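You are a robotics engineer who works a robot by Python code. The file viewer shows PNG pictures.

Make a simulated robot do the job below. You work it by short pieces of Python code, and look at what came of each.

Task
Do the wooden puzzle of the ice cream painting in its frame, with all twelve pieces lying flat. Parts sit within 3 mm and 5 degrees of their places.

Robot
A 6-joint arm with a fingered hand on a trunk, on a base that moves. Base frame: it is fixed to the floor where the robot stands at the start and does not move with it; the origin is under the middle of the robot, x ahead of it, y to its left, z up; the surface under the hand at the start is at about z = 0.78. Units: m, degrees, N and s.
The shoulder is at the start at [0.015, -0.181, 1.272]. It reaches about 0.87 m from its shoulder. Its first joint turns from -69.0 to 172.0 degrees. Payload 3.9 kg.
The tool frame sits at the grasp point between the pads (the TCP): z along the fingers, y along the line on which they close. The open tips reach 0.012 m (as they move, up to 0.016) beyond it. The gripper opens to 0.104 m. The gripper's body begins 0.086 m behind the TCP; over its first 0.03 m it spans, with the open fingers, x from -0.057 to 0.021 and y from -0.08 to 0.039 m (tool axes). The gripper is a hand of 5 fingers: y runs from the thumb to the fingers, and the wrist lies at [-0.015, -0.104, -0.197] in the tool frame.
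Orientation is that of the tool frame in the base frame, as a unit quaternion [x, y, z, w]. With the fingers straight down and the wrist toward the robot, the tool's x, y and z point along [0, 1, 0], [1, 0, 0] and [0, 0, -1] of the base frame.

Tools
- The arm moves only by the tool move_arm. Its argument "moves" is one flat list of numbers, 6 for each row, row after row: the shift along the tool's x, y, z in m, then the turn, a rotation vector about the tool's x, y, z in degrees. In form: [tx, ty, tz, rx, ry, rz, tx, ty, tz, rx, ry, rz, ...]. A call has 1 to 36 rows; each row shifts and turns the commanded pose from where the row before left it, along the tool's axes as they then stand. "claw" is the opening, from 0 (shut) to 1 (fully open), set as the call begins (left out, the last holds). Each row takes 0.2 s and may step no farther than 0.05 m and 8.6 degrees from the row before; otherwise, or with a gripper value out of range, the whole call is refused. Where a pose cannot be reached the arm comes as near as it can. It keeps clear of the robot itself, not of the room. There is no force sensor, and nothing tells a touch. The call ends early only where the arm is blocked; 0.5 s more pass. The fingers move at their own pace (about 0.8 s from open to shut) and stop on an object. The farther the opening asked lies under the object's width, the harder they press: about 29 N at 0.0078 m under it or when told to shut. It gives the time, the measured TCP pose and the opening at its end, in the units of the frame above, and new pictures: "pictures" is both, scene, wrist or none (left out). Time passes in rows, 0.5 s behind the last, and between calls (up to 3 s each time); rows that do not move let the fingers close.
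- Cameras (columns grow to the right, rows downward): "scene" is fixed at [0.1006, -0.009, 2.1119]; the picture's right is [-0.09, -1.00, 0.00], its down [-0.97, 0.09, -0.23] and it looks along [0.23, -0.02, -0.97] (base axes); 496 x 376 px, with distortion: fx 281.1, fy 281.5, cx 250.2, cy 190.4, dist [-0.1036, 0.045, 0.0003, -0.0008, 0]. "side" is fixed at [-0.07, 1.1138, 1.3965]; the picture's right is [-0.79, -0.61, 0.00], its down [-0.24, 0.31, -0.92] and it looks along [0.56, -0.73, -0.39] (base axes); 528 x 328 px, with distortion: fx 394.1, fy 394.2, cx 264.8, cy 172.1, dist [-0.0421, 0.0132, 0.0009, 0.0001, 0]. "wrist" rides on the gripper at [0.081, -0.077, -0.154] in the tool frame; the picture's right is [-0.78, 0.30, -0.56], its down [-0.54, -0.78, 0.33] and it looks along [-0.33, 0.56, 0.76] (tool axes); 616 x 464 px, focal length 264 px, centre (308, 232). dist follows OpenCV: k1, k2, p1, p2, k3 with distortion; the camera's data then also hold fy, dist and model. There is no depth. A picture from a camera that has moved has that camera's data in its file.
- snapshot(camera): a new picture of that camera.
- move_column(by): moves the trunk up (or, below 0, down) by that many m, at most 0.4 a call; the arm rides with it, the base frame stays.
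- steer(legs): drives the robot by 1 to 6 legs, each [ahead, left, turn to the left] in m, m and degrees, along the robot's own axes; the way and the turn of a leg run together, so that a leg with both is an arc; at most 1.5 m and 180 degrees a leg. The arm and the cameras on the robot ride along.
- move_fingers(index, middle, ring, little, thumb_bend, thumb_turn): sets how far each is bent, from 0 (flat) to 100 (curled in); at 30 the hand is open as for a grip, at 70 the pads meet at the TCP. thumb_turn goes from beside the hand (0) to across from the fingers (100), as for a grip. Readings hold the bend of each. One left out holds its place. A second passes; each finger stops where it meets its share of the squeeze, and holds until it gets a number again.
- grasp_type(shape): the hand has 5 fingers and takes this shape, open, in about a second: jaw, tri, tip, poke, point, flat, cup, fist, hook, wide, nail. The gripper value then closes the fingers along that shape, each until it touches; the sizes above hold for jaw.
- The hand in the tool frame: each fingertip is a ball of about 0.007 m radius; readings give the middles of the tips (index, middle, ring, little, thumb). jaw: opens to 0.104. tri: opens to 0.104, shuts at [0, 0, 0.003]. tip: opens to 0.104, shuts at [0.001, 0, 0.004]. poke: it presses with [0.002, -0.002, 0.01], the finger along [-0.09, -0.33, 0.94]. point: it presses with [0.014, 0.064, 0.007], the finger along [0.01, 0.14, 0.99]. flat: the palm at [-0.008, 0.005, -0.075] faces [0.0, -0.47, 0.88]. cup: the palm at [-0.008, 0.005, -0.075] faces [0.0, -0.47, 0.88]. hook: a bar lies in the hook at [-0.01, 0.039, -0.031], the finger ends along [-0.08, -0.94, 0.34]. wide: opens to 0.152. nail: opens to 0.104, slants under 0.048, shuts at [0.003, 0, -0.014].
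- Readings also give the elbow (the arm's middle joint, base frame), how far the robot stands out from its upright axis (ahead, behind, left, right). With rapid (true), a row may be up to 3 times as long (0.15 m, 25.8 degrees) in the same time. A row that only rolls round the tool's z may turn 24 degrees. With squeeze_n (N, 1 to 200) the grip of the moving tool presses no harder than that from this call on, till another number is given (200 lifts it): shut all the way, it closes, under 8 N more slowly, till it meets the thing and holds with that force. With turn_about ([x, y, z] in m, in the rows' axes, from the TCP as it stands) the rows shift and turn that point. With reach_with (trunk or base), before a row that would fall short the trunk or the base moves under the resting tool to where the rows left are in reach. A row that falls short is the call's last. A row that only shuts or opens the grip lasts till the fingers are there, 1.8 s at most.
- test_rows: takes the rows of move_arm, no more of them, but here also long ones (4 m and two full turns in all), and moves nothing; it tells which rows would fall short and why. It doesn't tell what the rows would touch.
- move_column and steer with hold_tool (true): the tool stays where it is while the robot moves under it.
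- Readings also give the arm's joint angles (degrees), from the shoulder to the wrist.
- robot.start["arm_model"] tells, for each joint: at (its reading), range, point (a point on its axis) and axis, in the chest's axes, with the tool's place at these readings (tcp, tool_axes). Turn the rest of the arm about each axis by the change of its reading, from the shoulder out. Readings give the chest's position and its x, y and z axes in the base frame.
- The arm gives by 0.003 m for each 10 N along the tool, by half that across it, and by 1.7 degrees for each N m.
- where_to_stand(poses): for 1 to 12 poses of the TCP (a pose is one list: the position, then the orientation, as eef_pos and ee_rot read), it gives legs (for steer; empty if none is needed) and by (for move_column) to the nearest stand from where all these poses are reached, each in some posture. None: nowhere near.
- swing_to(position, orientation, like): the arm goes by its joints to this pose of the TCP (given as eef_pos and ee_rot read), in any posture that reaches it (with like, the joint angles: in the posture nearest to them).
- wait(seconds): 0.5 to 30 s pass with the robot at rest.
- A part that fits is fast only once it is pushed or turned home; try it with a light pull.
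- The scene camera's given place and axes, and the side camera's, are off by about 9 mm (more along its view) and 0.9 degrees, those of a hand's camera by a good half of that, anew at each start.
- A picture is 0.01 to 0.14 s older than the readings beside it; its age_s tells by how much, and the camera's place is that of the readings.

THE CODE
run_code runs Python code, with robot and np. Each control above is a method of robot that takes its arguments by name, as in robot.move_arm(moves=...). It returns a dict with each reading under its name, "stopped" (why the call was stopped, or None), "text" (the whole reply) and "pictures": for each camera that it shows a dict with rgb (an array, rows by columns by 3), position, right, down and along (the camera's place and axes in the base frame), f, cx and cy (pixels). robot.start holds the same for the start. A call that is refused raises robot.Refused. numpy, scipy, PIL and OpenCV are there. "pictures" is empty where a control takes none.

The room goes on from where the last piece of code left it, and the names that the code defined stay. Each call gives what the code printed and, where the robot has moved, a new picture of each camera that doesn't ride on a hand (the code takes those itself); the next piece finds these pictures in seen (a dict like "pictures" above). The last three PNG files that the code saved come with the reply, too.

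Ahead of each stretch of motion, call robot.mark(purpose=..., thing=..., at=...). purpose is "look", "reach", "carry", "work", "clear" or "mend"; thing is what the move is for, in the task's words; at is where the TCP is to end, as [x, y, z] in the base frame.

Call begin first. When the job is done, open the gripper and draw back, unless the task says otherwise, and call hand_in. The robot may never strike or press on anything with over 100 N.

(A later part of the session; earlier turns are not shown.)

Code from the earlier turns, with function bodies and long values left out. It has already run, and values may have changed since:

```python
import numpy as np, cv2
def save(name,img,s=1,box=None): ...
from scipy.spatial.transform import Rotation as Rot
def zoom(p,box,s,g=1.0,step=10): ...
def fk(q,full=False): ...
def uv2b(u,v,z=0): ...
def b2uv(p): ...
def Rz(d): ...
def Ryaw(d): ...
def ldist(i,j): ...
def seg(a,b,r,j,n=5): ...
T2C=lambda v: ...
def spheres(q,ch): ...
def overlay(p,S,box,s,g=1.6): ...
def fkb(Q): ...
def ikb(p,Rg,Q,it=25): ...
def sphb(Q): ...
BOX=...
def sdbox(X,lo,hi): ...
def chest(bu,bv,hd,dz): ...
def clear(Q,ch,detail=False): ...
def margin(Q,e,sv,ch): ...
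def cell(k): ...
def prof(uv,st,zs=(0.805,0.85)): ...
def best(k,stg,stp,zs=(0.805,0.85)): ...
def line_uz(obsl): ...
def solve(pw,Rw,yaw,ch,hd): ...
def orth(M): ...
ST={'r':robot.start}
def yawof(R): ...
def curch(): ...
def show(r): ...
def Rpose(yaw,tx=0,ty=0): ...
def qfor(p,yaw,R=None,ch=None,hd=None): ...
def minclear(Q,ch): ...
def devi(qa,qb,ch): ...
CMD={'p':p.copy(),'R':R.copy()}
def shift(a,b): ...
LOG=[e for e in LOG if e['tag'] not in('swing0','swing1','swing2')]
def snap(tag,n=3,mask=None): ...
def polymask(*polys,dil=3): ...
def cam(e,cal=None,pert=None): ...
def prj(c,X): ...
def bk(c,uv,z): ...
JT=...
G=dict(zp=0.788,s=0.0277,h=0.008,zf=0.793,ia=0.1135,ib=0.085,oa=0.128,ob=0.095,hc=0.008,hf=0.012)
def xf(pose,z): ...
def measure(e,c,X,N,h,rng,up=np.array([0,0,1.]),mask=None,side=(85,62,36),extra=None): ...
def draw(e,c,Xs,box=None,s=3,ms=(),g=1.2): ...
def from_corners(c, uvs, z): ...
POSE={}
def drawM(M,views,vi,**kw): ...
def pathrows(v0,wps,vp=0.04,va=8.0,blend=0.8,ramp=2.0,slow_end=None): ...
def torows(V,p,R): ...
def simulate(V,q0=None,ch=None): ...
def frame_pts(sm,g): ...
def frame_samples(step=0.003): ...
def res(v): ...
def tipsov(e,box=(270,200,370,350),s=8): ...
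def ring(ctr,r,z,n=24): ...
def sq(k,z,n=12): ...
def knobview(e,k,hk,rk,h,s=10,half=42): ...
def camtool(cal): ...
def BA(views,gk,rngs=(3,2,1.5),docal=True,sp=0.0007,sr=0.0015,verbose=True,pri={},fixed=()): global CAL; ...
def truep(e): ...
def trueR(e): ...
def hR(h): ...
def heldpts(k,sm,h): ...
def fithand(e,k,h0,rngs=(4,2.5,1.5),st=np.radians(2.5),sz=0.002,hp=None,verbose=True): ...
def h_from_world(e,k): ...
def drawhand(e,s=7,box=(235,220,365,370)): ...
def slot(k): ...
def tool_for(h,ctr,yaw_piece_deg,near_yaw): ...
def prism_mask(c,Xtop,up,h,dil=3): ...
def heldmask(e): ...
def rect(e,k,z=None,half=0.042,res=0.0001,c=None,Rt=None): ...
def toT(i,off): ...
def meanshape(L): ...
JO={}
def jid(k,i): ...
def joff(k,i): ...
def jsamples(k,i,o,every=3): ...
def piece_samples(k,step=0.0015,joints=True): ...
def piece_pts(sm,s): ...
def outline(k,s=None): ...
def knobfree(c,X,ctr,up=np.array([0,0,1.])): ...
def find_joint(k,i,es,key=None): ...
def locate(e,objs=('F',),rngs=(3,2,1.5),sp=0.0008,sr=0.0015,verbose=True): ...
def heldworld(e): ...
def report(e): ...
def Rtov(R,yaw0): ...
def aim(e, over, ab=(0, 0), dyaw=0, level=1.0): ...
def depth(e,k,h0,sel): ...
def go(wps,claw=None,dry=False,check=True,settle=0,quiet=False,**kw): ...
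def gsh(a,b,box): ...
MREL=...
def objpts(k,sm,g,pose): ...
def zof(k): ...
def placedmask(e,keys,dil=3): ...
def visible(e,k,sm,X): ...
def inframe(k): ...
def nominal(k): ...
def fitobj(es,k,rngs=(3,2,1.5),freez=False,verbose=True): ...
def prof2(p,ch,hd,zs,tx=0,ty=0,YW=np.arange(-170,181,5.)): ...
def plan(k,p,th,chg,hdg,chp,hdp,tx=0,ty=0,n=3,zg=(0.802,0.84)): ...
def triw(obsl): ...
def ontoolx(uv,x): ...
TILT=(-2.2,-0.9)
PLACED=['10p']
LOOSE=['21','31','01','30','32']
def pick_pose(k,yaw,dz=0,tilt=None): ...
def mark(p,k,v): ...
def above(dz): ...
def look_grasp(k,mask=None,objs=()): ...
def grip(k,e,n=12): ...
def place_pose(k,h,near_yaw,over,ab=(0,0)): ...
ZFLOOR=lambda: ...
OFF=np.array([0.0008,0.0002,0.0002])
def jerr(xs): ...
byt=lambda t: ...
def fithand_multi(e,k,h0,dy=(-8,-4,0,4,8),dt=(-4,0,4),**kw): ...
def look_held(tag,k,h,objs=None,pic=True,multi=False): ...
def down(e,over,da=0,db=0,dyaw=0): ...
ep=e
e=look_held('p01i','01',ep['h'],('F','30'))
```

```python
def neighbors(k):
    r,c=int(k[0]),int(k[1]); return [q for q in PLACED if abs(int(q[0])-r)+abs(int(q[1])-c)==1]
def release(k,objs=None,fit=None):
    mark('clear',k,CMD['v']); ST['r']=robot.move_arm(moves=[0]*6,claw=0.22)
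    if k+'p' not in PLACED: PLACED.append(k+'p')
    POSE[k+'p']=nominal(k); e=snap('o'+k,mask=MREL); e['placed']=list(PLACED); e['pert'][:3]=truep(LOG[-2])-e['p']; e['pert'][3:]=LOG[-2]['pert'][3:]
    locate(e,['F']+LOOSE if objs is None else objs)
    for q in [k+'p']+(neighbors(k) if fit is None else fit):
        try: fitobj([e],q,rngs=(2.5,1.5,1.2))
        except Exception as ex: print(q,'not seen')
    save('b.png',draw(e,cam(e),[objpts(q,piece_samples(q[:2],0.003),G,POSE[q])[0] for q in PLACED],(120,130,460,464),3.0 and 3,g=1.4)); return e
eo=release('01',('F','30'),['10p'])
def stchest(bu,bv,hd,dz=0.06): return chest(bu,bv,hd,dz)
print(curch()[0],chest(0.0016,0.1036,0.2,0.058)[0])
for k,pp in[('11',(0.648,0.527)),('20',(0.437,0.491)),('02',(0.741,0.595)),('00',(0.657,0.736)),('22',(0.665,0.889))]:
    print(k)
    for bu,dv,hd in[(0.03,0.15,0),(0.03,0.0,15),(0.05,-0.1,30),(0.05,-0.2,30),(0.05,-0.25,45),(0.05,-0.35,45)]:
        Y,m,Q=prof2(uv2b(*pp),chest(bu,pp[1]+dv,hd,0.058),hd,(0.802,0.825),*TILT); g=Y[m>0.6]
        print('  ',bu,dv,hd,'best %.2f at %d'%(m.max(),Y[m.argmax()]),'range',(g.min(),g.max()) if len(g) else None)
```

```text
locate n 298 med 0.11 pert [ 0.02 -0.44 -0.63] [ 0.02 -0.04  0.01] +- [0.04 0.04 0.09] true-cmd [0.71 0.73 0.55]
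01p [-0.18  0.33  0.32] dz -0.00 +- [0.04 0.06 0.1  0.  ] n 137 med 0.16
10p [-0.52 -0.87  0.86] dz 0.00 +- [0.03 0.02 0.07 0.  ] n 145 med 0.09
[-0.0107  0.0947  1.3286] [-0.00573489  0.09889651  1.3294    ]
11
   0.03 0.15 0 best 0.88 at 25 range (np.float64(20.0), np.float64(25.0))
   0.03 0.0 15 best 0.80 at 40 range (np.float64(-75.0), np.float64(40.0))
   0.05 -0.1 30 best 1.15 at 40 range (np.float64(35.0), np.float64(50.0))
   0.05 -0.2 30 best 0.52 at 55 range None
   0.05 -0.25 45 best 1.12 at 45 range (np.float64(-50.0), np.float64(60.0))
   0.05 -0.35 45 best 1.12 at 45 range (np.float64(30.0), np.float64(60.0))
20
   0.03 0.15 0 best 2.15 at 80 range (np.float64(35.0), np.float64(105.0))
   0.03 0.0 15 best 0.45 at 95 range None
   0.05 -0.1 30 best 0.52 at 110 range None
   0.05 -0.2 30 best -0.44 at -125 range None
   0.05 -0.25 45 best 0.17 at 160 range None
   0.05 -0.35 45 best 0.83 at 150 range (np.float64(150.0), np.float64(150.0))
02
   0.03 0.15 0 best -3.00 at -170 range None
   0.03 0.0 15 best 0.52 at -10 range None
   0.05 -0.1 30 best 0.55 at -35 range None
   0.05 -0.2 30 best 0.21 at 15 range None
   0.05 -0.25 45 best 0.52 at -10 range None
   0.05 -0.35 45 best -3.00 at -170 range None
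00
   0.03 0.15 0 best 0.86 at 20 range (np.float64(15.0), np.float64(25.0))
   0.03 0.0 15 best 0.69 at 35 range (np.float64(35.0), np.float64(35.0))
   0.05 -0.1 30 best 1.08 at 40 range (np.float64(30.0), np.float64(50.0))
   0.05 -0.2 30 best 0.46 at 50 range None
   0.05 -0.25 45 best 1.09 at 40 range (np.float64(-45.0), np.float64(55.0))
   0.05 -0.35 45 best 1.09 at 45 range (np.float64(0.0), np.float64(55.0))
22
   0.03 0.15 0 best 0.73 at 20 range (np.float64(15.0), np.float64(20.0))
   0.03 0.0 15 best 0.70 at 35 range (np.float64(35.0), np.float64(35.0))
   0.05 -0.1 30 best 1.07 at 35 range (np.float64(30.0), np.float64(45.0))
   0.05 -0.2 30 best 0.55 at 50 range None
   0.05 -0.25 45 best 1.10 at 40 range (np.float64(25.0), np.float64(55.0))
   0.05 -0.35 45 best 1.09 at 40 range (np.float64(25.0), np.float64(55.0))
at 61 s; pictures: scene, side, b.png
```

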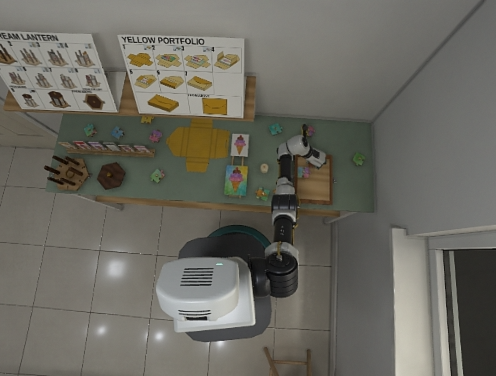

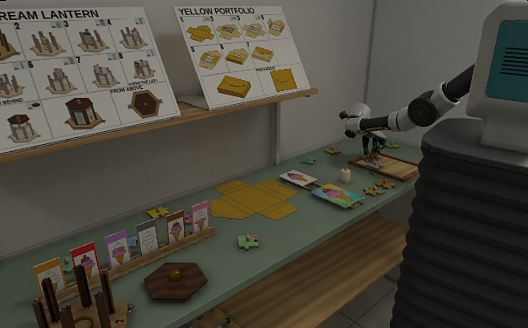

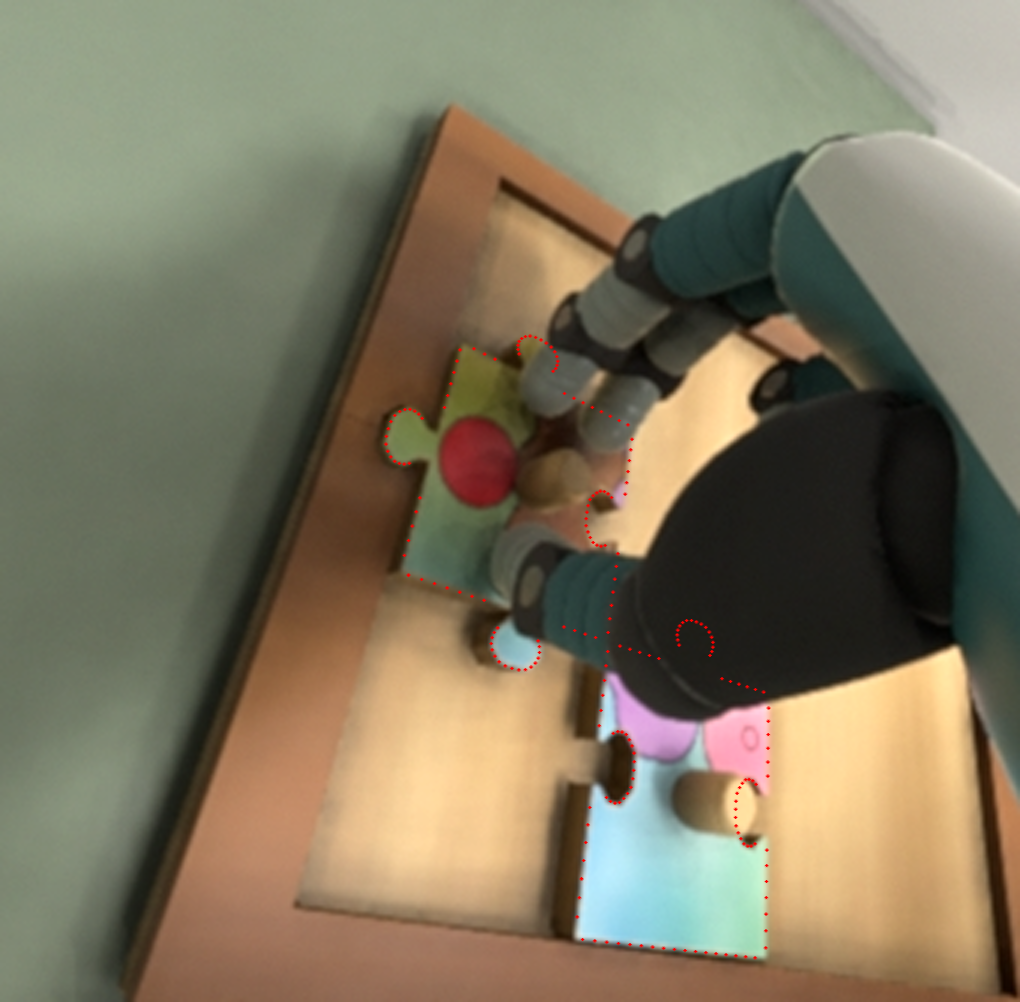

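```python
yw=-100
Rn=Rpose(yw,*TILT); Rf=Rz(np.degrees(POSE['F'][2]))
def nudge_pose(ab,ytool):
    kn=slot('10')+Rf@np.r_[ab,0]; kn[2]=G['zq']
    return np.r_[kn-Rn@np.array([-0.0004,ytool,0.0150])-OFF,yw,TILT]
n0=nudge_pose((0.0,-0.0009),0.003); n1=nudge_pose((0.0,-0.0009),0.0085)
V=go([above(0.026),n0+[0,0,0.026,0,0,0],n0,n1],vp=0.02,blend=0.6,dry=True)
```

```text
rows 9 ikerr 0.0000 jm 21.9 {'self': (-0.002, 8)} qend [ 20.   7.   0.  63. -32. -90.  99.] maxdq 8.0
every row is in reach
fingertips at the last pose, as now bent (base frame): [[0.467, -0.321, 0.807], [0.449, -0.318, 0.807], [0.439, -0.287, 0.866], [0.428, -0.284, 0.873], [0.465, -0.281, 0.807]]
at 61 s; pictures: scene, side
```

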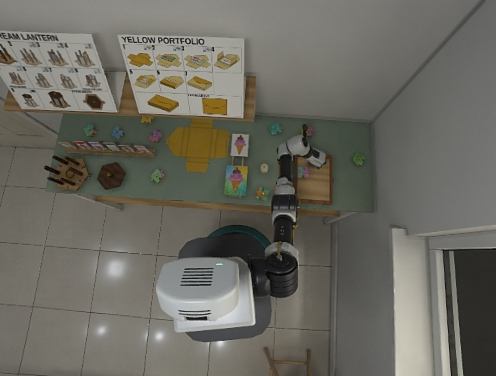

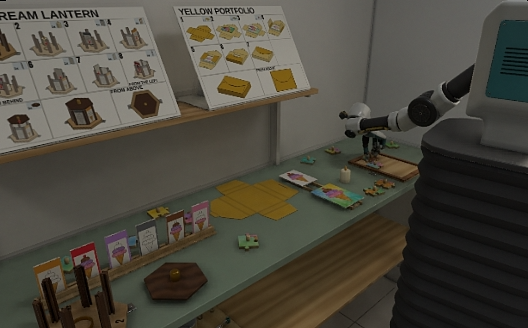

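```python
yw=-110; Rn=Rpose(yw,*TILT)
n0=nudge_pose((-0.0002,-0.0009),0.003); n1=nudge_pose((0.0,0.0002),0.009)
mark('work','10',n1)
r=go([above(0.026),n0+[0,0,0.026,0,0,0],n0],vp=0.02,blend=0.6)
r=go([n1],vp=0.002,ramp=1,settle=3,quiet=True)
def look_free(tag,fit,objs=None,mask=None):
    e=snap(tag,mask=MREL if mask is None else mask); e['placed']=list(PLACED); e['pert'][:3]=0.5*(e['cmd']['p']+OFF-e['p'])
    locate(e,['F']+LOOSE if objs is None else objs)
    for q in fit:
        try: fitobj([e],q,rngs=(3,2,1.2))
        except Exception as ex: print(q,'not seen')
    save('b.png',draw(e,cam(e),[objpts(q,piece_samples(q[:2],0.003),G,POSE[q])[0] for q in PLACED],(120,130,460,464),3,g=1.4)); return e
e=look_free('n10',['10p','01p'],('F','30'))
print('knob in tool',(trueR(e).T@(np.r_[POSE['10p'][:2],G['zq']]-truep(e))*1e3).round(1))
```

```text
rows 9 ikerr 0.0000 jm 18.3 {'self': (0.011, 7)} qend [ 24.   7.   0.  57. -31. -94. 108.] maxdq 7.0
t 63.4 stop None p [0.4598, -0.3059, 0.8109] uv [ 0.5044 -0.2249  0.8109] yaw -110.0 z [-0.031 -0.027 -0.999] w 0.024 q [24.6, 7.0, 0.0, 56.9, -30.7, -94.2, 107.3] trunk [-0.433, 0.024] base [0.0189, 0.1019, 0.2]
  meas-cmd mm [-0.5  0.6  1.2] deg [ 0.21  0.19 -0.04]
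locate n 304 med 0.09 pert [0.97 1.11 0.68] [ 0.13 -0.11  0.05] +- [0.03 0.08 0.14] true-cmd [0.55 0.89 0.17]
10p [ 0.1   0.84 -0.13] dz -0.00 +- [0.04 0.06 0.13 0.  ] n 126 med 0.13
01p [-0.49  0.38  0.23] dz 0.00 +- [0.03 0.03 0.06 0.  ] n 225 med 0.18
knob in tool [ 0.1  9.  14.9]
at 65 s; pictures: scene, side, b.png
```

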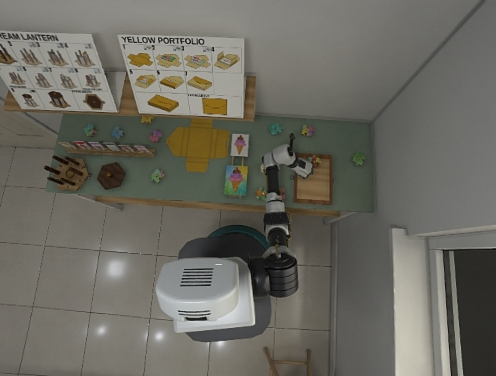

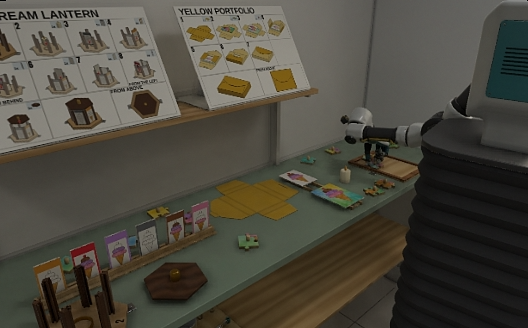

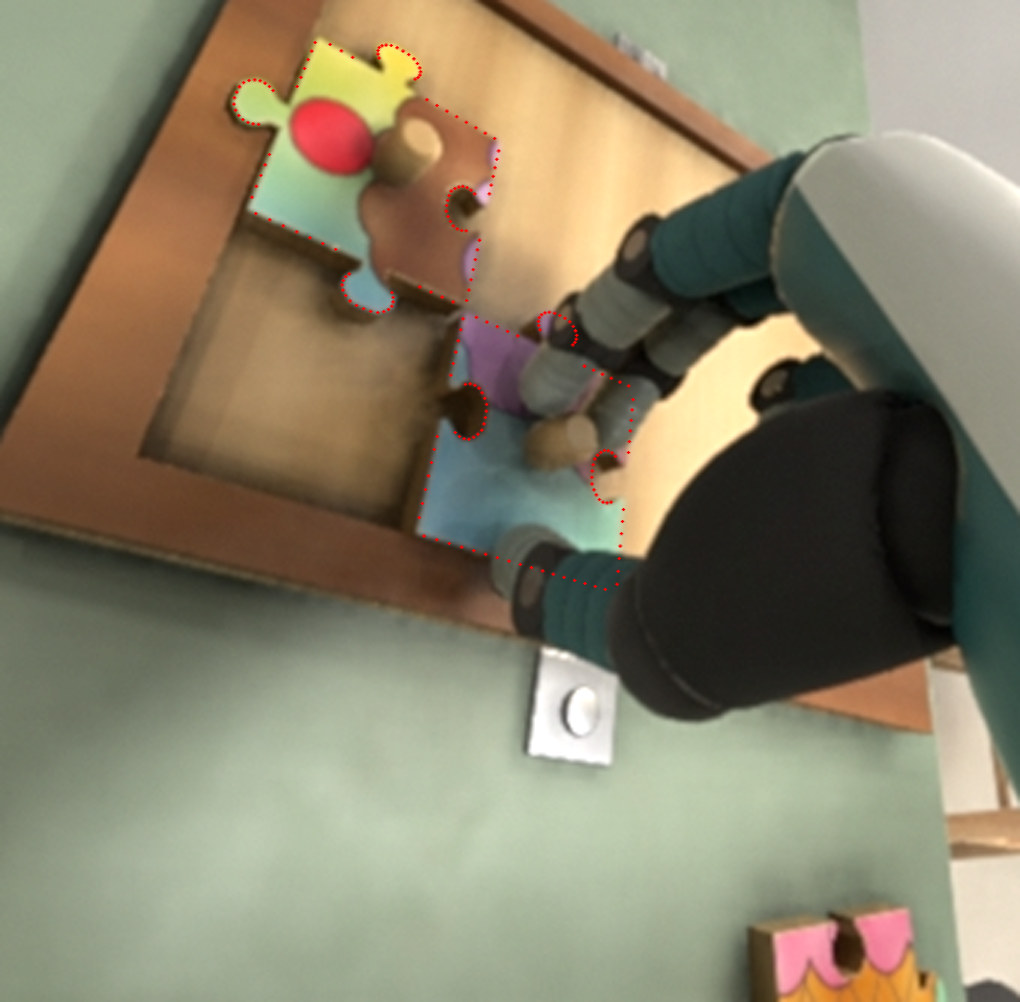

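```python
CHP=np.array([-0.0302,-0.0072,1.3286])
def chest2(bu,bv,hd,dz=0):
    Rb=Rz(hd); return (uv2b(bu,bv)+Rb@CHP+[0,0,dz],Rb@orth(np.array([[1,0,-0.003],[0,1,0.004],[0.003,-0.004,1]]).T))
print(chest2(*b2uv(np.array([0.0189,0.1019,0]))[:2],0.2)[0],curch()[0])
def detail(pp,st,yaws,zs=(0.802,0.825),tilt=TILT):
    ch=chest2(*st)
    for y in yaws:
        s=''
        for z in zs:
            q,er,sv=qfor(uv2b(pp[0],pp[1],z),y,Rpose(y,*tilt),ch,st[2]); d=clear(q[None],ch,True)
            s+=' | z%.3f '%z+('UNREACH ' if er>5e-4 else '')+' '.join('%s %.3f'%(k,v[0]) for k,v in d.items() if v[0]<0.05)
        print('  ',y,q.round(0),'sv %.3f'%sv,s)
print('11');detail((0.648,0.527),(0.04,0.50,15),(-30,-10,10,25,40,60))
print('02');detail((0.741,0.595),(0.06,0.58,20),(-30,-10,10,25,40))
print('02 low');detail((0.741,0.595),(0.06,0.58,20,-0.06),(-30,-10,10,25,40))
print('02 tilt');detail((0.741,0.595),(0.06,0.58,20),(-30,-10,10,25,40),tilt=(-10,-0.9))
print('00');detail((0.657,0.736),(0.04,0.70,15),(-30,-10,10,25,40,60))
```

```text
[-0.01127468  0.09459463  1.3286    ] [-0.0112  0.0952  1.3286]
11
   -30 [ 24.  -9.   0.  60. -42. -62.  59.] sv 0.082  | z0.802 cards 0.013 rack 0.029 self -0.048 | z0.825 shelf 0.039 cards 0.017 rack 0.036 self -0.052
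   -10 [ 21.  -6.   0.  68. -27. -55.  34.] sv 0.082  | z0.802 cards 0.010 rack 0.027 self -0.050 | z0.825 shelf 0.042 cards 0.014 rack 0.034 self -0.052
   10 [ 19.  -2.   0.  74.  -7. -54.   7.] sv 0.088  | z0.802 cards 0.018 rack 0.028 self -0.045 | z0.825 shelf 0.039 cards 0.020 rack 0.036 self -0.046
   25 [ 20.   2.   0.  75.   9. -56. -13.] sv 0.093  | z0.802 cards 0.028 rack 0.031 self -0.025 | z0.825 shelf 0.035 cards 0.030 rack 0.038 self -0.026
   40 [ 23.   6.   0.  73.  23. -61. -31.] sv 0.093  | z0.802 shelf 0.039 cards 0.040 rack 0.036 self -0.001 | z0.825 shelf 0.021 cards 0.040 rack 0.041 self -0.001
   60 [ 29.   9.   0.  66.  38. -69. -54.] sv 0.081  | z0.802 shelf 0.018 rack 0.044 self 0.030 | z0.825 shelf -0.004 rack 0.048 self 0.030
02
   -30 [ 34.   1.   0.  44. -35. -57.  63.] sv 0.067  | z0.802 backwall 0.013 shelf 0.044 cards 0.022 self 0.014 | z0.825 backwall 0.013 shelf 0.021 cards 0.046 self 0.009
   -10 [ 30.   4.   0.  54. -20. -51.  37.] sv 0.077  | z0.802 backwall 0.013 shelf 0.046 cards 0.033 self 0.011 | z0.825 backwall 0.013 shelf 0.023 self 0.009
   10 [ 28.   8.   0.  59.   1. -49.   8.] sv 0.083  | z0.802 backwall 0.006 shelf 0.049 self 0.023 | z0.825 backwall 0.006 shelf 0.026 self 0.024
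   25 [ 30.  11.   0.  59.  18. -51. -14.] sv 0.080  | z0.802 backwall 0.004 shelf 0.042 self 0.039 | z0.825 backwall 0.004 shelf 0.020 self 0.039
   40 [ 33.  14.   0.  55.  33. -55. -35.] sv 0.067  | z0.802 backwall 0.003 shelf 0.027 | z0.825 backwall 0.003 shelf 0.006
02 low
   -30 [ 33.   1.   0.  58. -31. -67.  55.] sv 0.086  | z0.802 backwall 0.013 shelf 0.044 cards 0.027 self 0.006 | z0.825 backwall 0.013 shelf 0.021 self 0.006
   -10 [ 29.   4.   0.  67. -17. -62.  32.] sv 0.093  | z0.802 backwall 0.013 shelf 0.046 cards 0.038 self 0.009 | z0.825 backwall 0.013 shelf 0.023 self 0.010
   10 [ 28.   9.   0.  71.   2. -60.   8.] sv 0.098  | z0.802 backwall 0.006 shelf 0.049 self 0.025 | z0.825 backwall 0.006 shelf 0.026 self 0.027
   25 [ 29.  13.   0.  71.  17. -61. -10.] sv 0.096  | z0.802 backwall 0.004 shelf 0.045 self 0.042 | z0.825 backwall 0.004 shelf 0.023 self 0.044
   40 [ 31.  16.   0.  68.  31. -64. -29.] sv 0.086  | z0.802 backwall 0.003 shelf 0.032 | z0.825 backwall 0.003 shelf 0.010
02 tilt
   -30 [ 31.  -0.   0.  45. -46. -52.  71.] sv 0.065  | z0.802 backwall 0.021 cards -0.007 self 0.000 | z0.825 backwall 0.021 shelf 0.036 cards 0.017 self -0.004
   -10 [ 25.   3.   0.  57. -29. -43.  44.] sv 0.065  | z0.802 backwall 0.021 cards 0.003 self -0.001 | z0.825 backwall 0.021 shelf 0.038 cards 0.029 self -0.004
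   10 [ 23.   8.   0.  63.  -1. -40.  10.] sv 0.070  | z0.802 backwall 0.014 cards 0.031 self 0.012 | z0.825 backwall 0.014 shelf 0.043 self 0.011
   25 [ 24.  12.   0.  65.  21. -43. -15.] sv 0.072  | z0.802 backwall 0.011 cards 0.043 self 0.035 | z0.825 backwall 0.011 shelf 0.035 self 0.035
   40 [ 28.  16.   0.  60.  41. -49. -39.] sv 0.065  | z0.802 backwall 0.010 shelf 0.037 cards 0.044 | z0.825 backwall 0.010 shelf 0.017
00
   -30 [ 27.  -9.   0.  56. -42. -61.  61.] sv 0.079  | z0.802 cards 0.018 rack 0.037 lantern 0.021 self -0.042 | z0.825 shelf 0.033 cards 0.025 rack 0.044 lantern 0.037 self -0.046
   -10 [ 23.  -6.   0.  65. -28. -54.  35.] sv 0.080  | z0.802 cards 0.018 rack 0.036 self -0.042 | z0.825 shelf 0.037 cards 0.022 rack 0.043 self -0.044
   10 [ 22.  -2.   0.  70.  -8. -53.   7.] sv 0.086  | z0.802 cards 0.020 rack 0.037 self -0.037 | z0.825 shelf 0.035 cards 0.024 rack 0.044 self -0.039
   25 [ 23.   1.   0.  72.   8. -55. -13.] sv 0.092  | z0.802 cards 0.026 rack 0.040 self -0.020 | z0.825 shelf 0.032 cards 0.029 rack 0.046 self -0.021
   40 [ 25.   5.   0.  70.  23. -60. -31.] sv 0.091  | z0.802 shelf 0.035 cards 0.034 rack 0.045 self 0.004 | z0.825 shelf 0.016 cards 0.037 rack 0.050 self 0.003
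   60 [ 31.   9.   0.  61.  38. -67. -55.] sv 0.075  | z0.802 shelf 0.017 cards 0.048 self 0.032 | z0.825 shelf -0.004 cards 0.049 self 0.031
at 65 s; pictures: none, as the robot has not moved
```

```python
def testpose(v):
    V=pathrows(CMD['v'],[above(0.05),v],vp=0.15,va=25,blend=0,ramp=0.01); rows=torows(V,CMD['p'],CMD['R'])
    t=robot.test_rows(moves=rows.ravel().tolist())['text']; Q,er,jm,cl=simulate(pathrows(CMD['v'],[above(0.05),v])); d=clear(Q,curch(),True)['self']
    return t.split('fingertips')[0][:260].replace('\n',' '),round(float(d[-1]),3),round(float(d.min()),3),Q[-1].round(0)
for x,y,yw in[(0.55,-0.20,0),(0.55,-0.16,0),(0.55,-0.12,0),(0.55,-0.08,0),(0.55,-0.04,0),(0.55,0.02,0),(0.62,-0.1,0),(0.62,-0.04,0),(0.62,0.02,0)]:
    print((x,y,yw),testpose(np.r_[x,y,0.81,yw,TILT]))
```

```text
(0.55, -0.2, 0) ('every row is in reach ', 0.007, -0.023, array([ 14.,   9.,   0.,  79.,  10., -53.,  -2.]))
(0.55, -0.16, 0) ('every row is in reach ', -0.024, -0.038, array([ 14.,   4.,   0.,  80.,   3., -54.,  -1.]))
(0.55, -0.12, 0) ('every row is in reach ', -0.056, -0.06, array([ 13.,  -2.,   0.,  80.,  -3., -54.,   0.]))
(0.55, -0.08, 0) ('every row is in reach ', -0.088, -0.088, array([ 13.,  -7.,   0.,  79.,  -9., -54.,   2.]))
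(0.55, -0.04, 0) ("would fall short: row 4, 5 (row 4: the arm would meet the robot's body; short by 0.033 m and 13.0 degrees; no clear posture reaches the last pose from here; it does with the base 0.0 m ahead and 0.1 to the left; it does with the tool turned by [11.0, 11.0, 0.0", -0.092, -0.105, array([ 14., -13.,   0.,  78., -15., -52.,   3.]))
(0.55, 0.02, 0) ("would fall short: row 3, 4, 5 (row 3: the arm would meet the robot's body; short by 0.038 m and 12.0 degrees; no clear posture reaches the last pose from here; it does with the base 0.0 m ahead and 0.1 to the left; it does with the tool turned by [21.0, 21.0, ", -0.095, -0.106, array([ 14., -20.,   0.,  74., -25., -49.,   7.]))
(0.62, -0.1, 0) ('every row is in reach ', -0.026, -0.052, array([ 27.,  -4.,   0.,  59.,  -6., -47.,   3.]))
(0.62, -0.04, 0) ('every row is in reach ', -0.049, -0.061, array([ 27., -10.,   0.,  57., -15., -46.,   8.]))
(0.62, 0.02, 0) ("would fall short: row 3, 4, 5 (row 3: the arm would meet the robot's body; short by 0.025 m and 7.0 degrees; no clear posture reaches the last pose from here; it does with the base 0.0 m ahead and 0.1 to the left; it does with the tool turned by [15.0, 0.0, 1.", -0.053, -0.08, array([ 28., -16.,   0.,  52., -24., -44.,  14.]))
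at 65 s; pictures: scene, side
```

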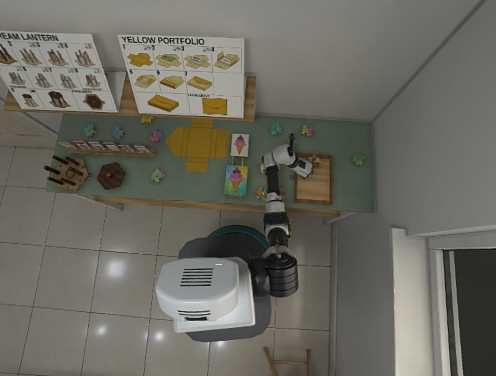

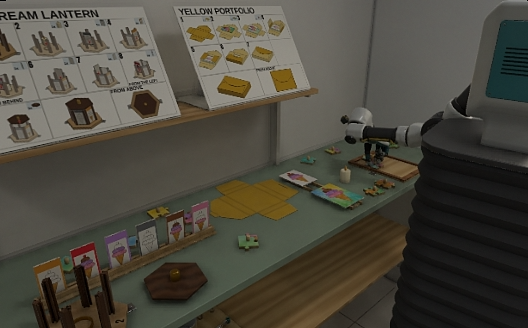

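```python
def basepose():
    b=ST['r']['robot x, y, heading']; return np.array([b[0],b[1],0.]),b[2]
def carry_pose(v,st_from,st_to):
    (pa,ha),(pb,hb)=st_from,st_to; w=np.array(v,float).copy(); w[:3]=pb+Rz(hb-ha)@(w[:3]-pa); w[3]+=hb-ha; return w
def station(bu,bv,hd): return uv2b(bu,bv),hd
def drive(bu,bv,hd,dry=False):
    pa,ha=basepose(); pb=uv2b(bu,bv); th=hd-ha; d=Rz(-ha-th/2)@(pb-pa)/np.sinc(np.radians(th)/2/np.pi)
    q=np.array(ST['r']['joint angles']) if not dry or isinstance(dry,bool) else dry; worst={}
    for s in np.linspace(0,1,30):
        ps=pa+Rz(ha+th*s/2)@d*s*np.sinc(np.radians(th*s)/2/np.pi); c0=curch(); ch=(ps+Rz(th*s)@(c0[0]-pa),Rz(th*s)@c0[1])
        for k,v in clear(q[None],ch,True).items(): worst[k]=min(worst.get(k,9),float(v[0]))
    print('leg',d[:2].round(3),round(th,1),{k:round(v,3) for k,v in worst.items() if v<0.06})
    if dry is not False: return
    assert min(v for k,v in worst.items() if k!='self')>0.012
    r=robot.steer(legs=[[float(d[0]),float(d[1]),float(th)]]); show(r); assert not r['stopped']
    v=carry_pose(CMD['v'],(pa,ha),basepose()); print('  base uv',b2uv(basepose()[0]).round(4),'eef-carried',((np.array(r['eef_pos'])-v[:3])*1e3).round(1))
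    CMD.update(v=v,p=v[:3].copy(),R=Rpose(*v[3:]))
stL=(0.04,0.56,15)
vend=np.r_[uv2b(0.51,0.40,0.875),25,TILT]; vt=carry_pose(vend,station(*stL),basepose()); print(b2uv(vt[:3]),vt[3])
mark('reach','11',uv2b(0.648,0.527,0.802))
back_=CMD['v']+np.r_[Ryaw(-110)@np.array([0,0.005,0]),0,0,0]
r=go([back_,back_+[0,0,0.03,0,0,0],vt],blend=0.3)
e=look_free('t1',['10p','01p'],('F','21','31'))
drive(*stL)
e=snap('L1',mask=MREL); save('c.png',zoom(e['im'].astype(np.uint8),(0,0,616,464),2,1.2,50))
```

```text
[ 0.41517726 -0.17112632  0.875     ] 10.2
rows 18 ikerr 0.0000 jm 16.8 {'self': (-0.006, 3)} qend [-22.  38.   0. 119.  28. -53.   9.] maxdq 7.0
t 69.9 stop None p [0.3807, -0.2387, 0.8742] uv [ 0.4152 -0.1719  0.8742] yaw 10.4 z [ 0.04  -0.008 -0.999] w 0.024 q [-21.0, 37.1, 0.0, 119.4, 27.8, -54.3, 8.5] trunk [-0.433, 0.024] base [0.0189, 0.1019, 0.2]
  meas-cmd mm [-0.1 -0.7 -0.8] deg [0.05 0.01 0.19]
locate n 484 med 0.12 pert [ 0.23 -0.78  0.34] [-0.1  -0.06 -0.08] +- [0.08 0.04 0.05] true-cmd [ 0.07 -0.24 -0.71]
10p [ 0.27  0.76 -0.31] dz 0.00 +- [0.08 0.1  0.23 0.  ] n 66 med 0.09
01p [-6.42  0.2  -9.8 ] dz 0.00 +- [3.35 0.83 6.06 0.  ] n 21 med 0.11
leg [0.172 0.426] 14.8 {'candle': 0.035, 'flame': 0.023}
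t 73.1 stop None p [0.5688, 0.316, 0.876] uv [0.5081 0.4064 0.876 ] yaw 25.4 z [ 0.042 -0.001 -0.999] w 0.024 q [-20.9, 36.9, 0.0, 119.6, 27.7, -54.5, 8.5] trunk [-0.432, 0.026] base [0.1289, 0.5455, 14.9]
  base uv [0.0361 0.5594 0.    ] eef-carried [3.6 7.4 1. ]
at 73 s; pictures: scene, side, b.png, c.png
```

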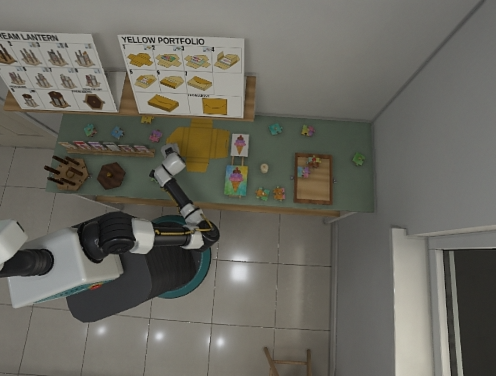

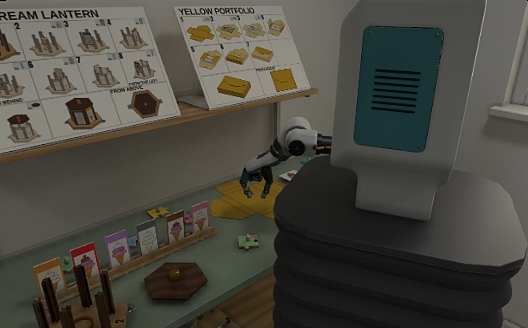

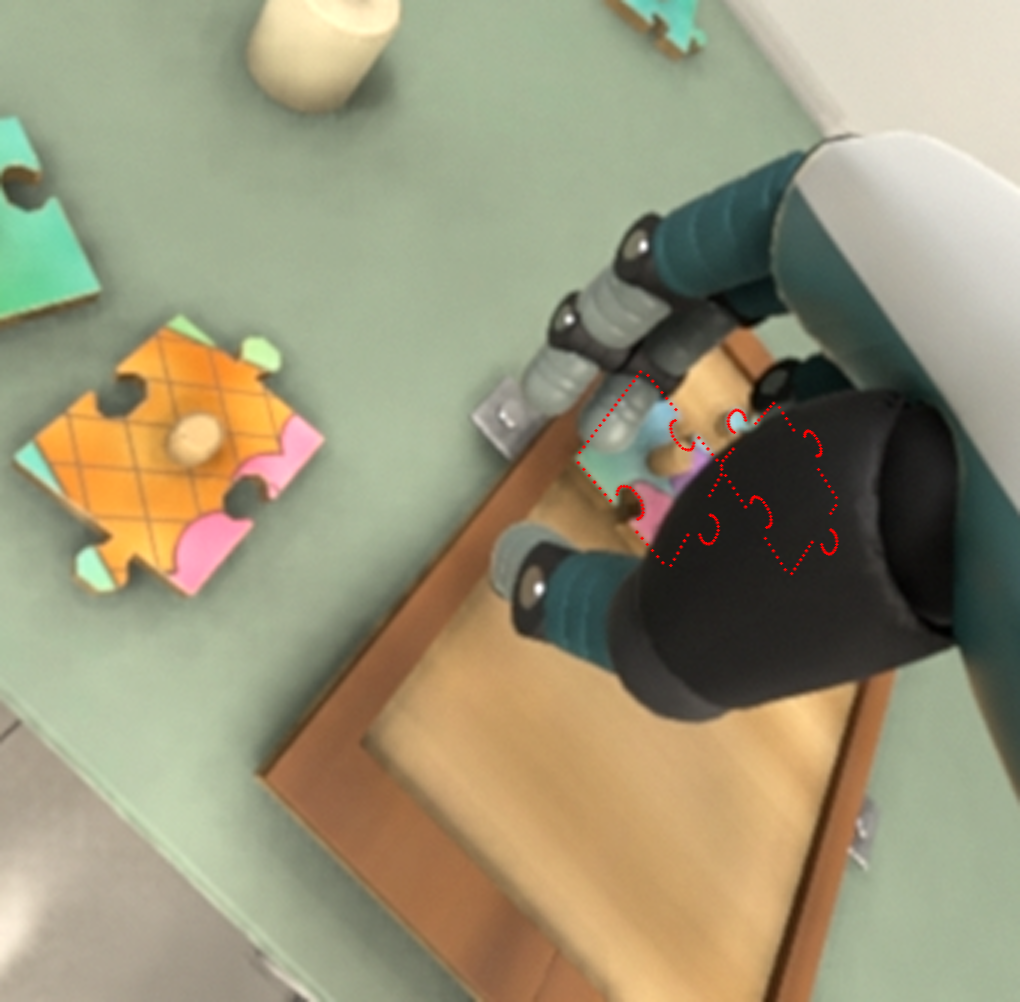

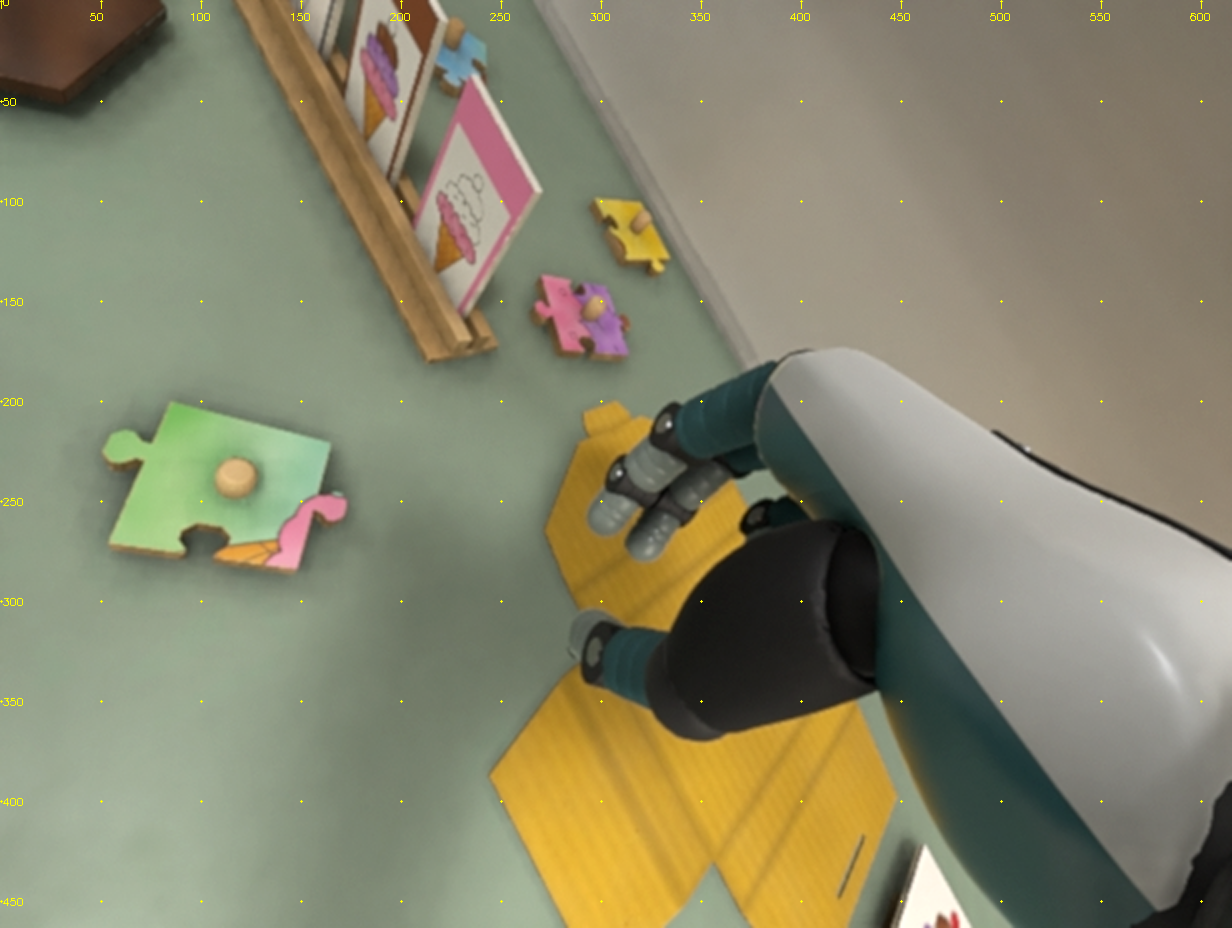

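```python
def setplaced(k,a,b,y): POSE[k]=np.r_[(slot(k[:2])+Rz(np.degrees(POSE['F'][2]))@np.array([a,b,0])*1e-3)[:2],POSE['F'][2]+np.radians(y)]
setplaced('01p',-0.33,0.35,0.27); setplaced('10p',0.15,0.62,-0.1)
e_old=e
r=show(robot.wait(seconds=1.5)); print((np.array(r['eef_pos'])-CMD['p'])*1e3)
e=snap('L1b',mask=MREL); print((e['p']-CMD['p'])*1e3,(e_old['p']-CMD['p'])*1e3,np.degrees(Rot.from_matrix(e['R']@CMD['R'].T).as_rotvec()))
EL1=e
save('a.png',zoom(e['im'].astype(np.uint8),(200,0,360,200),7,1.3)); save('b.png',zoom(e['im'].astype(np.uint8),(40,190,190,300),7,1.1))
```

```text
t 74.6 stop None p [0.5675, 0.3157, 0.8751] uv [0.5069 0.4059 0.8751] yaw 25.4 z [ 0.042 -0.001 -0.999] w 0.024 q [-20.9, 36.9, 0.0, 119.5, 27.7, -54.6, 8.5] trunk [-0.432, 0.026] base [0.1289, 0.5455, 14.9]
[2.27767026 7.10256345 0.1       ]
[ 3.92370728  7.83719687 -0.20387992] [3.45542026 7.55721323 1.02119792] [ 0.02376064 -0.08322211  0.52764715]
at 75 s; pictures: scene, side, a.png, b.png
```

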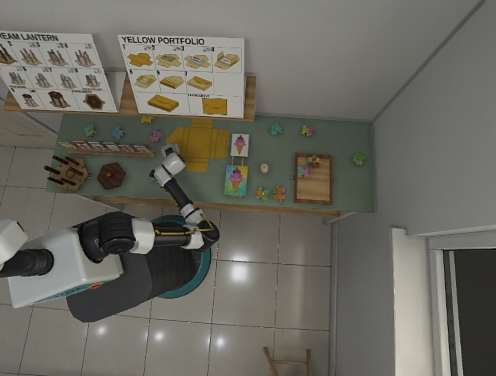

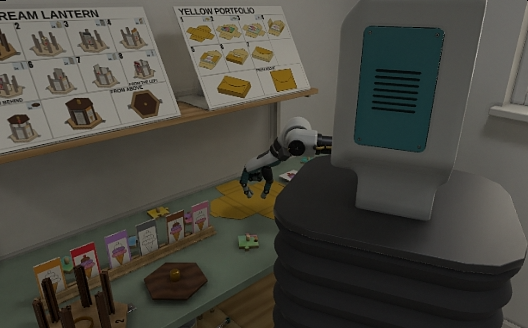

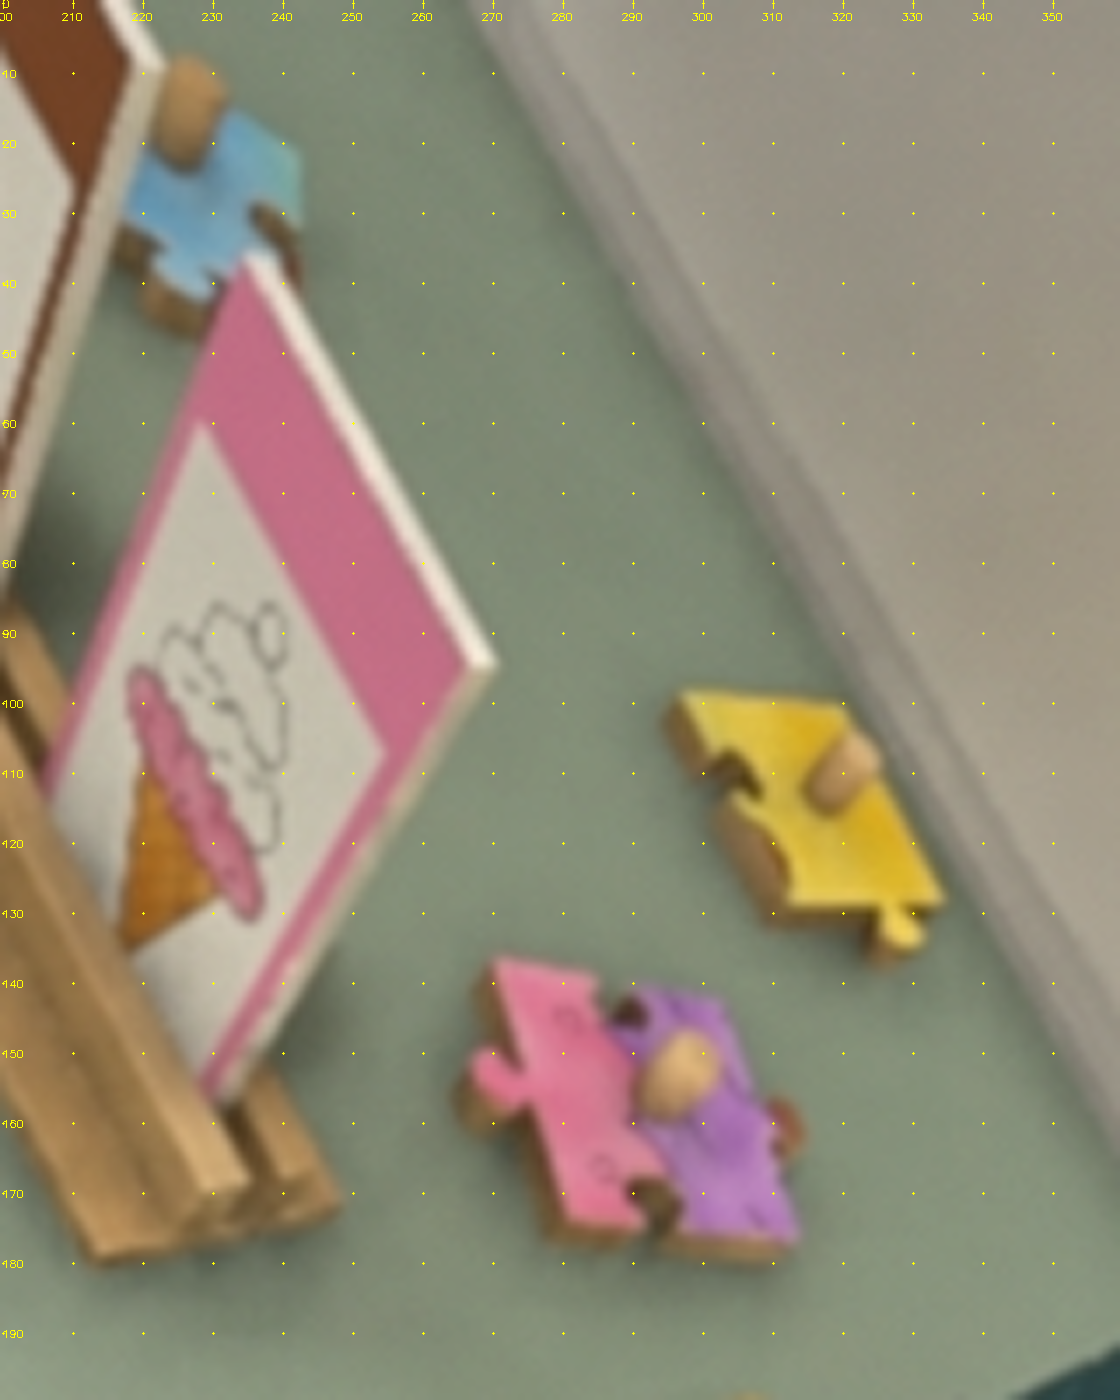

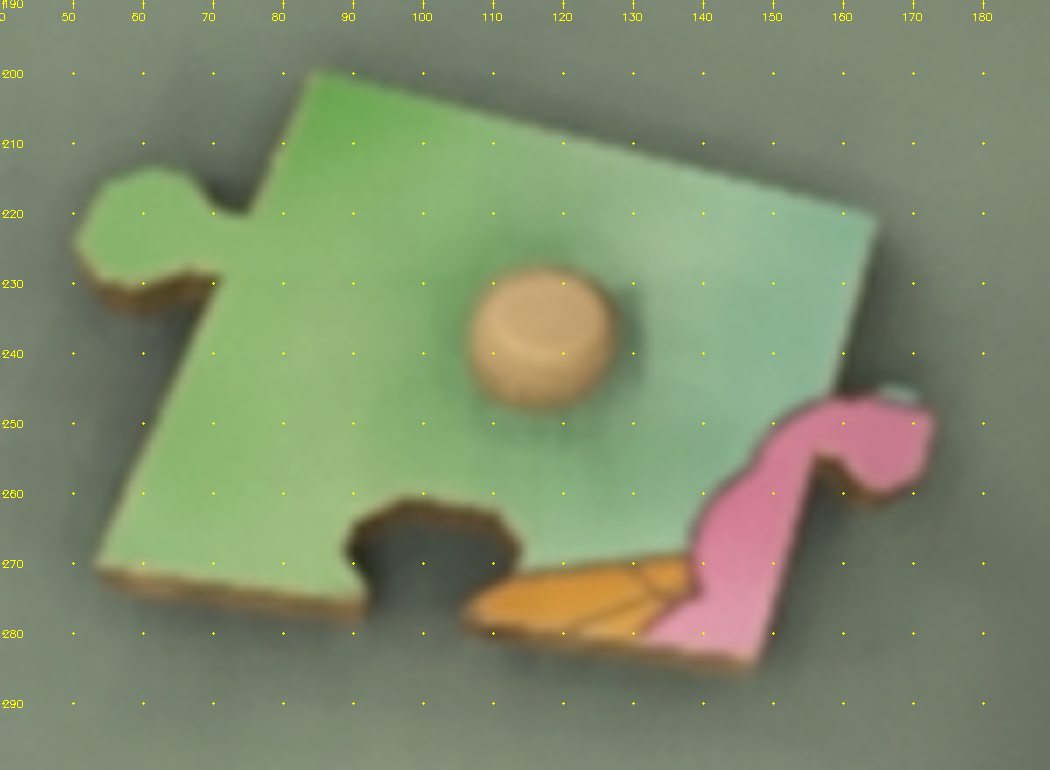

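```python
def rezero(dp,dyaw):
    v=CMD['v']+np.r_[dp,dyaw,0,0]; CMD.update(v=v,p=v[:3].copy(),R=Rpose(*v[3:]))
rezero([0.0032,0.0075,0.0007],0.3); e['cmd']=dict(CMD)
e['pert'][:3]=0.5*(e['pe']-[0,0,0.0005]-e['p'])
c=cam(e)
for k,uv in[('11',[(302.5,142.5),(270,136.3),(280.5,174),(314,177)]),('20',[(165,220.3),(84.3,199.5),(53.5,270),(148,283.3)]),('02',[(296.7,98),(312,128.5),(334.5,128.5),(320.3,100.5)])]:
    POSE[k],L=from_corners(c,uv,G['zp']); print(k,L.round(4)); fitobj([e],k); print('   uv',b2uv(np.r_[POSE[k][:2],0]).round(4))
    print('   ',[(jid(k,i),)+tuple(np.round(np.array(find_joint(k,i,[e]),float)*[1e3,1],2).tolist()) for i in range(4) if JT[k][i]])
print('wall foot',b2uv(bk(c,[(265,0),(317,95),(350,152)],G['zp']-0.008)).round(4))
for z in(0.87,0.886,0.9): print('card',z,b2uv(bk(c,[(270.5,94.5),(237.5,35.5),(223,9)],z)).round(4).tolist())
print('card foot',b2uv(bk(c,[(233,156)],0.795)).round(4),'rack',b2uv(bk(c,[(248.5,172),(213,181)],0.782)).round(4))
print('blue knob',b2uv(bk(c,[(227,11.5)],G['zp']+0.016)).round(4))
```

```text
11 [0.0538 0.0526 0.0536 0.0539]
11 (array([0.7333, 0.4241]), np.float64(-25.2)) dz 0.00 +- [0.07 0.07 0.15 0.  ] n 180 med 0.19
   uv [0.6523 0.5405 0.    ]
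    [(('H', 0, 1), -0.09, 21.0), (('V', 1, 0), -0.06, 26.0), (('H', 1, 1), 0.1, 26.0), (('V', 1, 1), -5.89, 26.0)]
20 [0.0529 0.0532 0.0528 0.053 ]
20 (array([0.5165, 0.4188]), np.float64(-45.6)) dz -0.00 +- [0.02 0.02 0.06 0.  ] n 231 med 0.09
   uv [0.4395 0.499  0.    ]
    [(('H', 1, 0), 0.03, 26.0), (('H', 2, 0), 5.98, 26.0), (('V', 2, 0), -3.01, 26.0)]
02 [0.0544 0.053  0.0541 0.0532]
02 (array([0.8392, 0.4708]), np.float64(78.6)) dz 0.00 +- [0.14 0.08 0.26 0.  ] n 149 med 0.11
   uv [0.749  0.6042 0.    ]
    [(('V', 0, 1), 5.82, 26.0), (('H', 0, 2), -4.73, 26.0)]
wall foot [[0.7954 0.8418 0.7805]
 [0.7914 0.6475 0.7805]
 [0.7939 0.5353 0.7805]]
card 0.87 [[0.5751, 0.5611, 0.87], [0.5746, 0.622, 0.87], [0.5748, 0.65, 0.87]]
card 0.886 [[0.5556, 0.5463, 0.886], [0.5551, 0.6004, 0.886], [0.5553, 0.6253, 0.886]]
card 0.9 [[0.5385, 0.5334, 0.9], [0.5381, 0.5816, 0.9], [0.5382, 0.6037, 0.9]]
card foot [[0.5644 0.55   0.795 ]] rack [[0.5827 0.5352 0.782 ]
 [0.5374 0.5332 0.782 ]]
blue knob [[0.6591 0.7487 0.8045]]
at 75 s; pictures: none, as the robot has not moved
```

```python
JO[('V',1,1)]=-0.006
BOX['cards']=([0.550,0.543,0.78],[0.572,1.005,0.888]); BOX['rack']=([0.535,0.53,0.78],[0.585,1.02,0.803]); BOX['backwall']=([0.801,-2,0],[2,3,3]); BOX['backL']=([0.792,0.3,0],[2,3,3])
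def chest_fit():
    q=np.array(ST['r']['joint angles']); ch=curch(); p,R=fk(q); Rm_=Rot.from_quat(ST['r']['ee_rot']).as_matrix()
    return np.array(ST['r']['eef_pos'])-ch[1]@p-ch[0]
print('chest err',chest_fit()*1e3)
OFFL=truep(EL1)-CMD['p']; print(OFFL*1e3); OFF0=OFF.copy(); OFF=OFFL+[0,0,0.0008]
hv=pick_pose('11',28,0.022)
via=np.r_[uv2b(0.615,0.465,0.832),27,TILT]
go([via,hv],dry=True,vp=0.03)
r=go([via,hv],vp=0.03,settle=2)
e=snap('h11',mask=MREL); e['pert'][:3]=0.5*(e['pe']-[0,0,0.0005]-e['p']); EH11=e
for k in('11','02'): fitobj([e],k,rngs=(4,3,2,1.5)); print('   uv',b2uv(np.r_[POSE[k][:2],0]).round(4))
print('true-cmd',(truep(e)-CMD['p'])*1e3)
save('c.png',draw(e,cam(e),[objpts(q,piece_samples(q,0.003),G,POSE[q])[0] for q in('11','02')],(0,0,616,464),2,g=1.3))
```

```text
chest err [-1.38679787 -2.30321368 -2.80733333]
[-0.09931123 -0.03011984 -1.00193996]
rows 10 ikerr 0.0000 jm 26.0 {'shelf': (0.033, 9), 'cards': (0.034, 9), 'rack': (0.04, 7), 'self': (0.01, 9)} qend [ 18.   9.   0.  77.  19. -57. -18.] maxdq 6.0
every row is in reach
fingertips at the last pose, as now bent (base frame): [[0.747, 0.441, 0.821], [0.755, 0.425, 0.821], [0.737, 0.398, 0.88], [0.742, 0.387, 0.886], [0.717, 0.414, 0.82]]
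rows 12 ikerr 0.0000 jm 26.0 {'shelf': (0.033, 9), 'cards': (0.034, 9), 'rack': (0.04, 7), 'self': (0.01, 9)} qend [ 18.   9.   0.  77.  19. -57. -18.] maxdq 6.0
t 77.8 stop None p [0.735, 0.4239, 0.8257] uv [0.654  0.5405 0.8257] yaw 28.0 z [ 0.044  0.004 -0.999] w 0.024 q [18.3, 9.1, 0.0, 77.9, 18.7, -58.0, -17.6] trunk [-0.432, 0.026] base [0.1289, 0.5455, 14.9]
  meas-cmd mm [ 1.4 -0.2  1.8] deg [-0.02 -0.17 -0.01]
11 (array([0.7356, 0.4239]), np.float64(-25.1)) dz 0.00 +- [0.03 0.03 0.08 0.  ] n 172 med 0.12
   uv [0.6546 0.5406 0.    ]
02 (array([0.8416, 0.4706]), np.float64(77.8)) dz 0.00 +- [0.09 0.05 0.17 0.  ] n 108 med 0.06
   uv [0.7513 0.6044 0.    ]
true-cmd [ 1.35494436 -0.13171761  0.94916778]
at 78 s; pictures: scene, side, c.png
```

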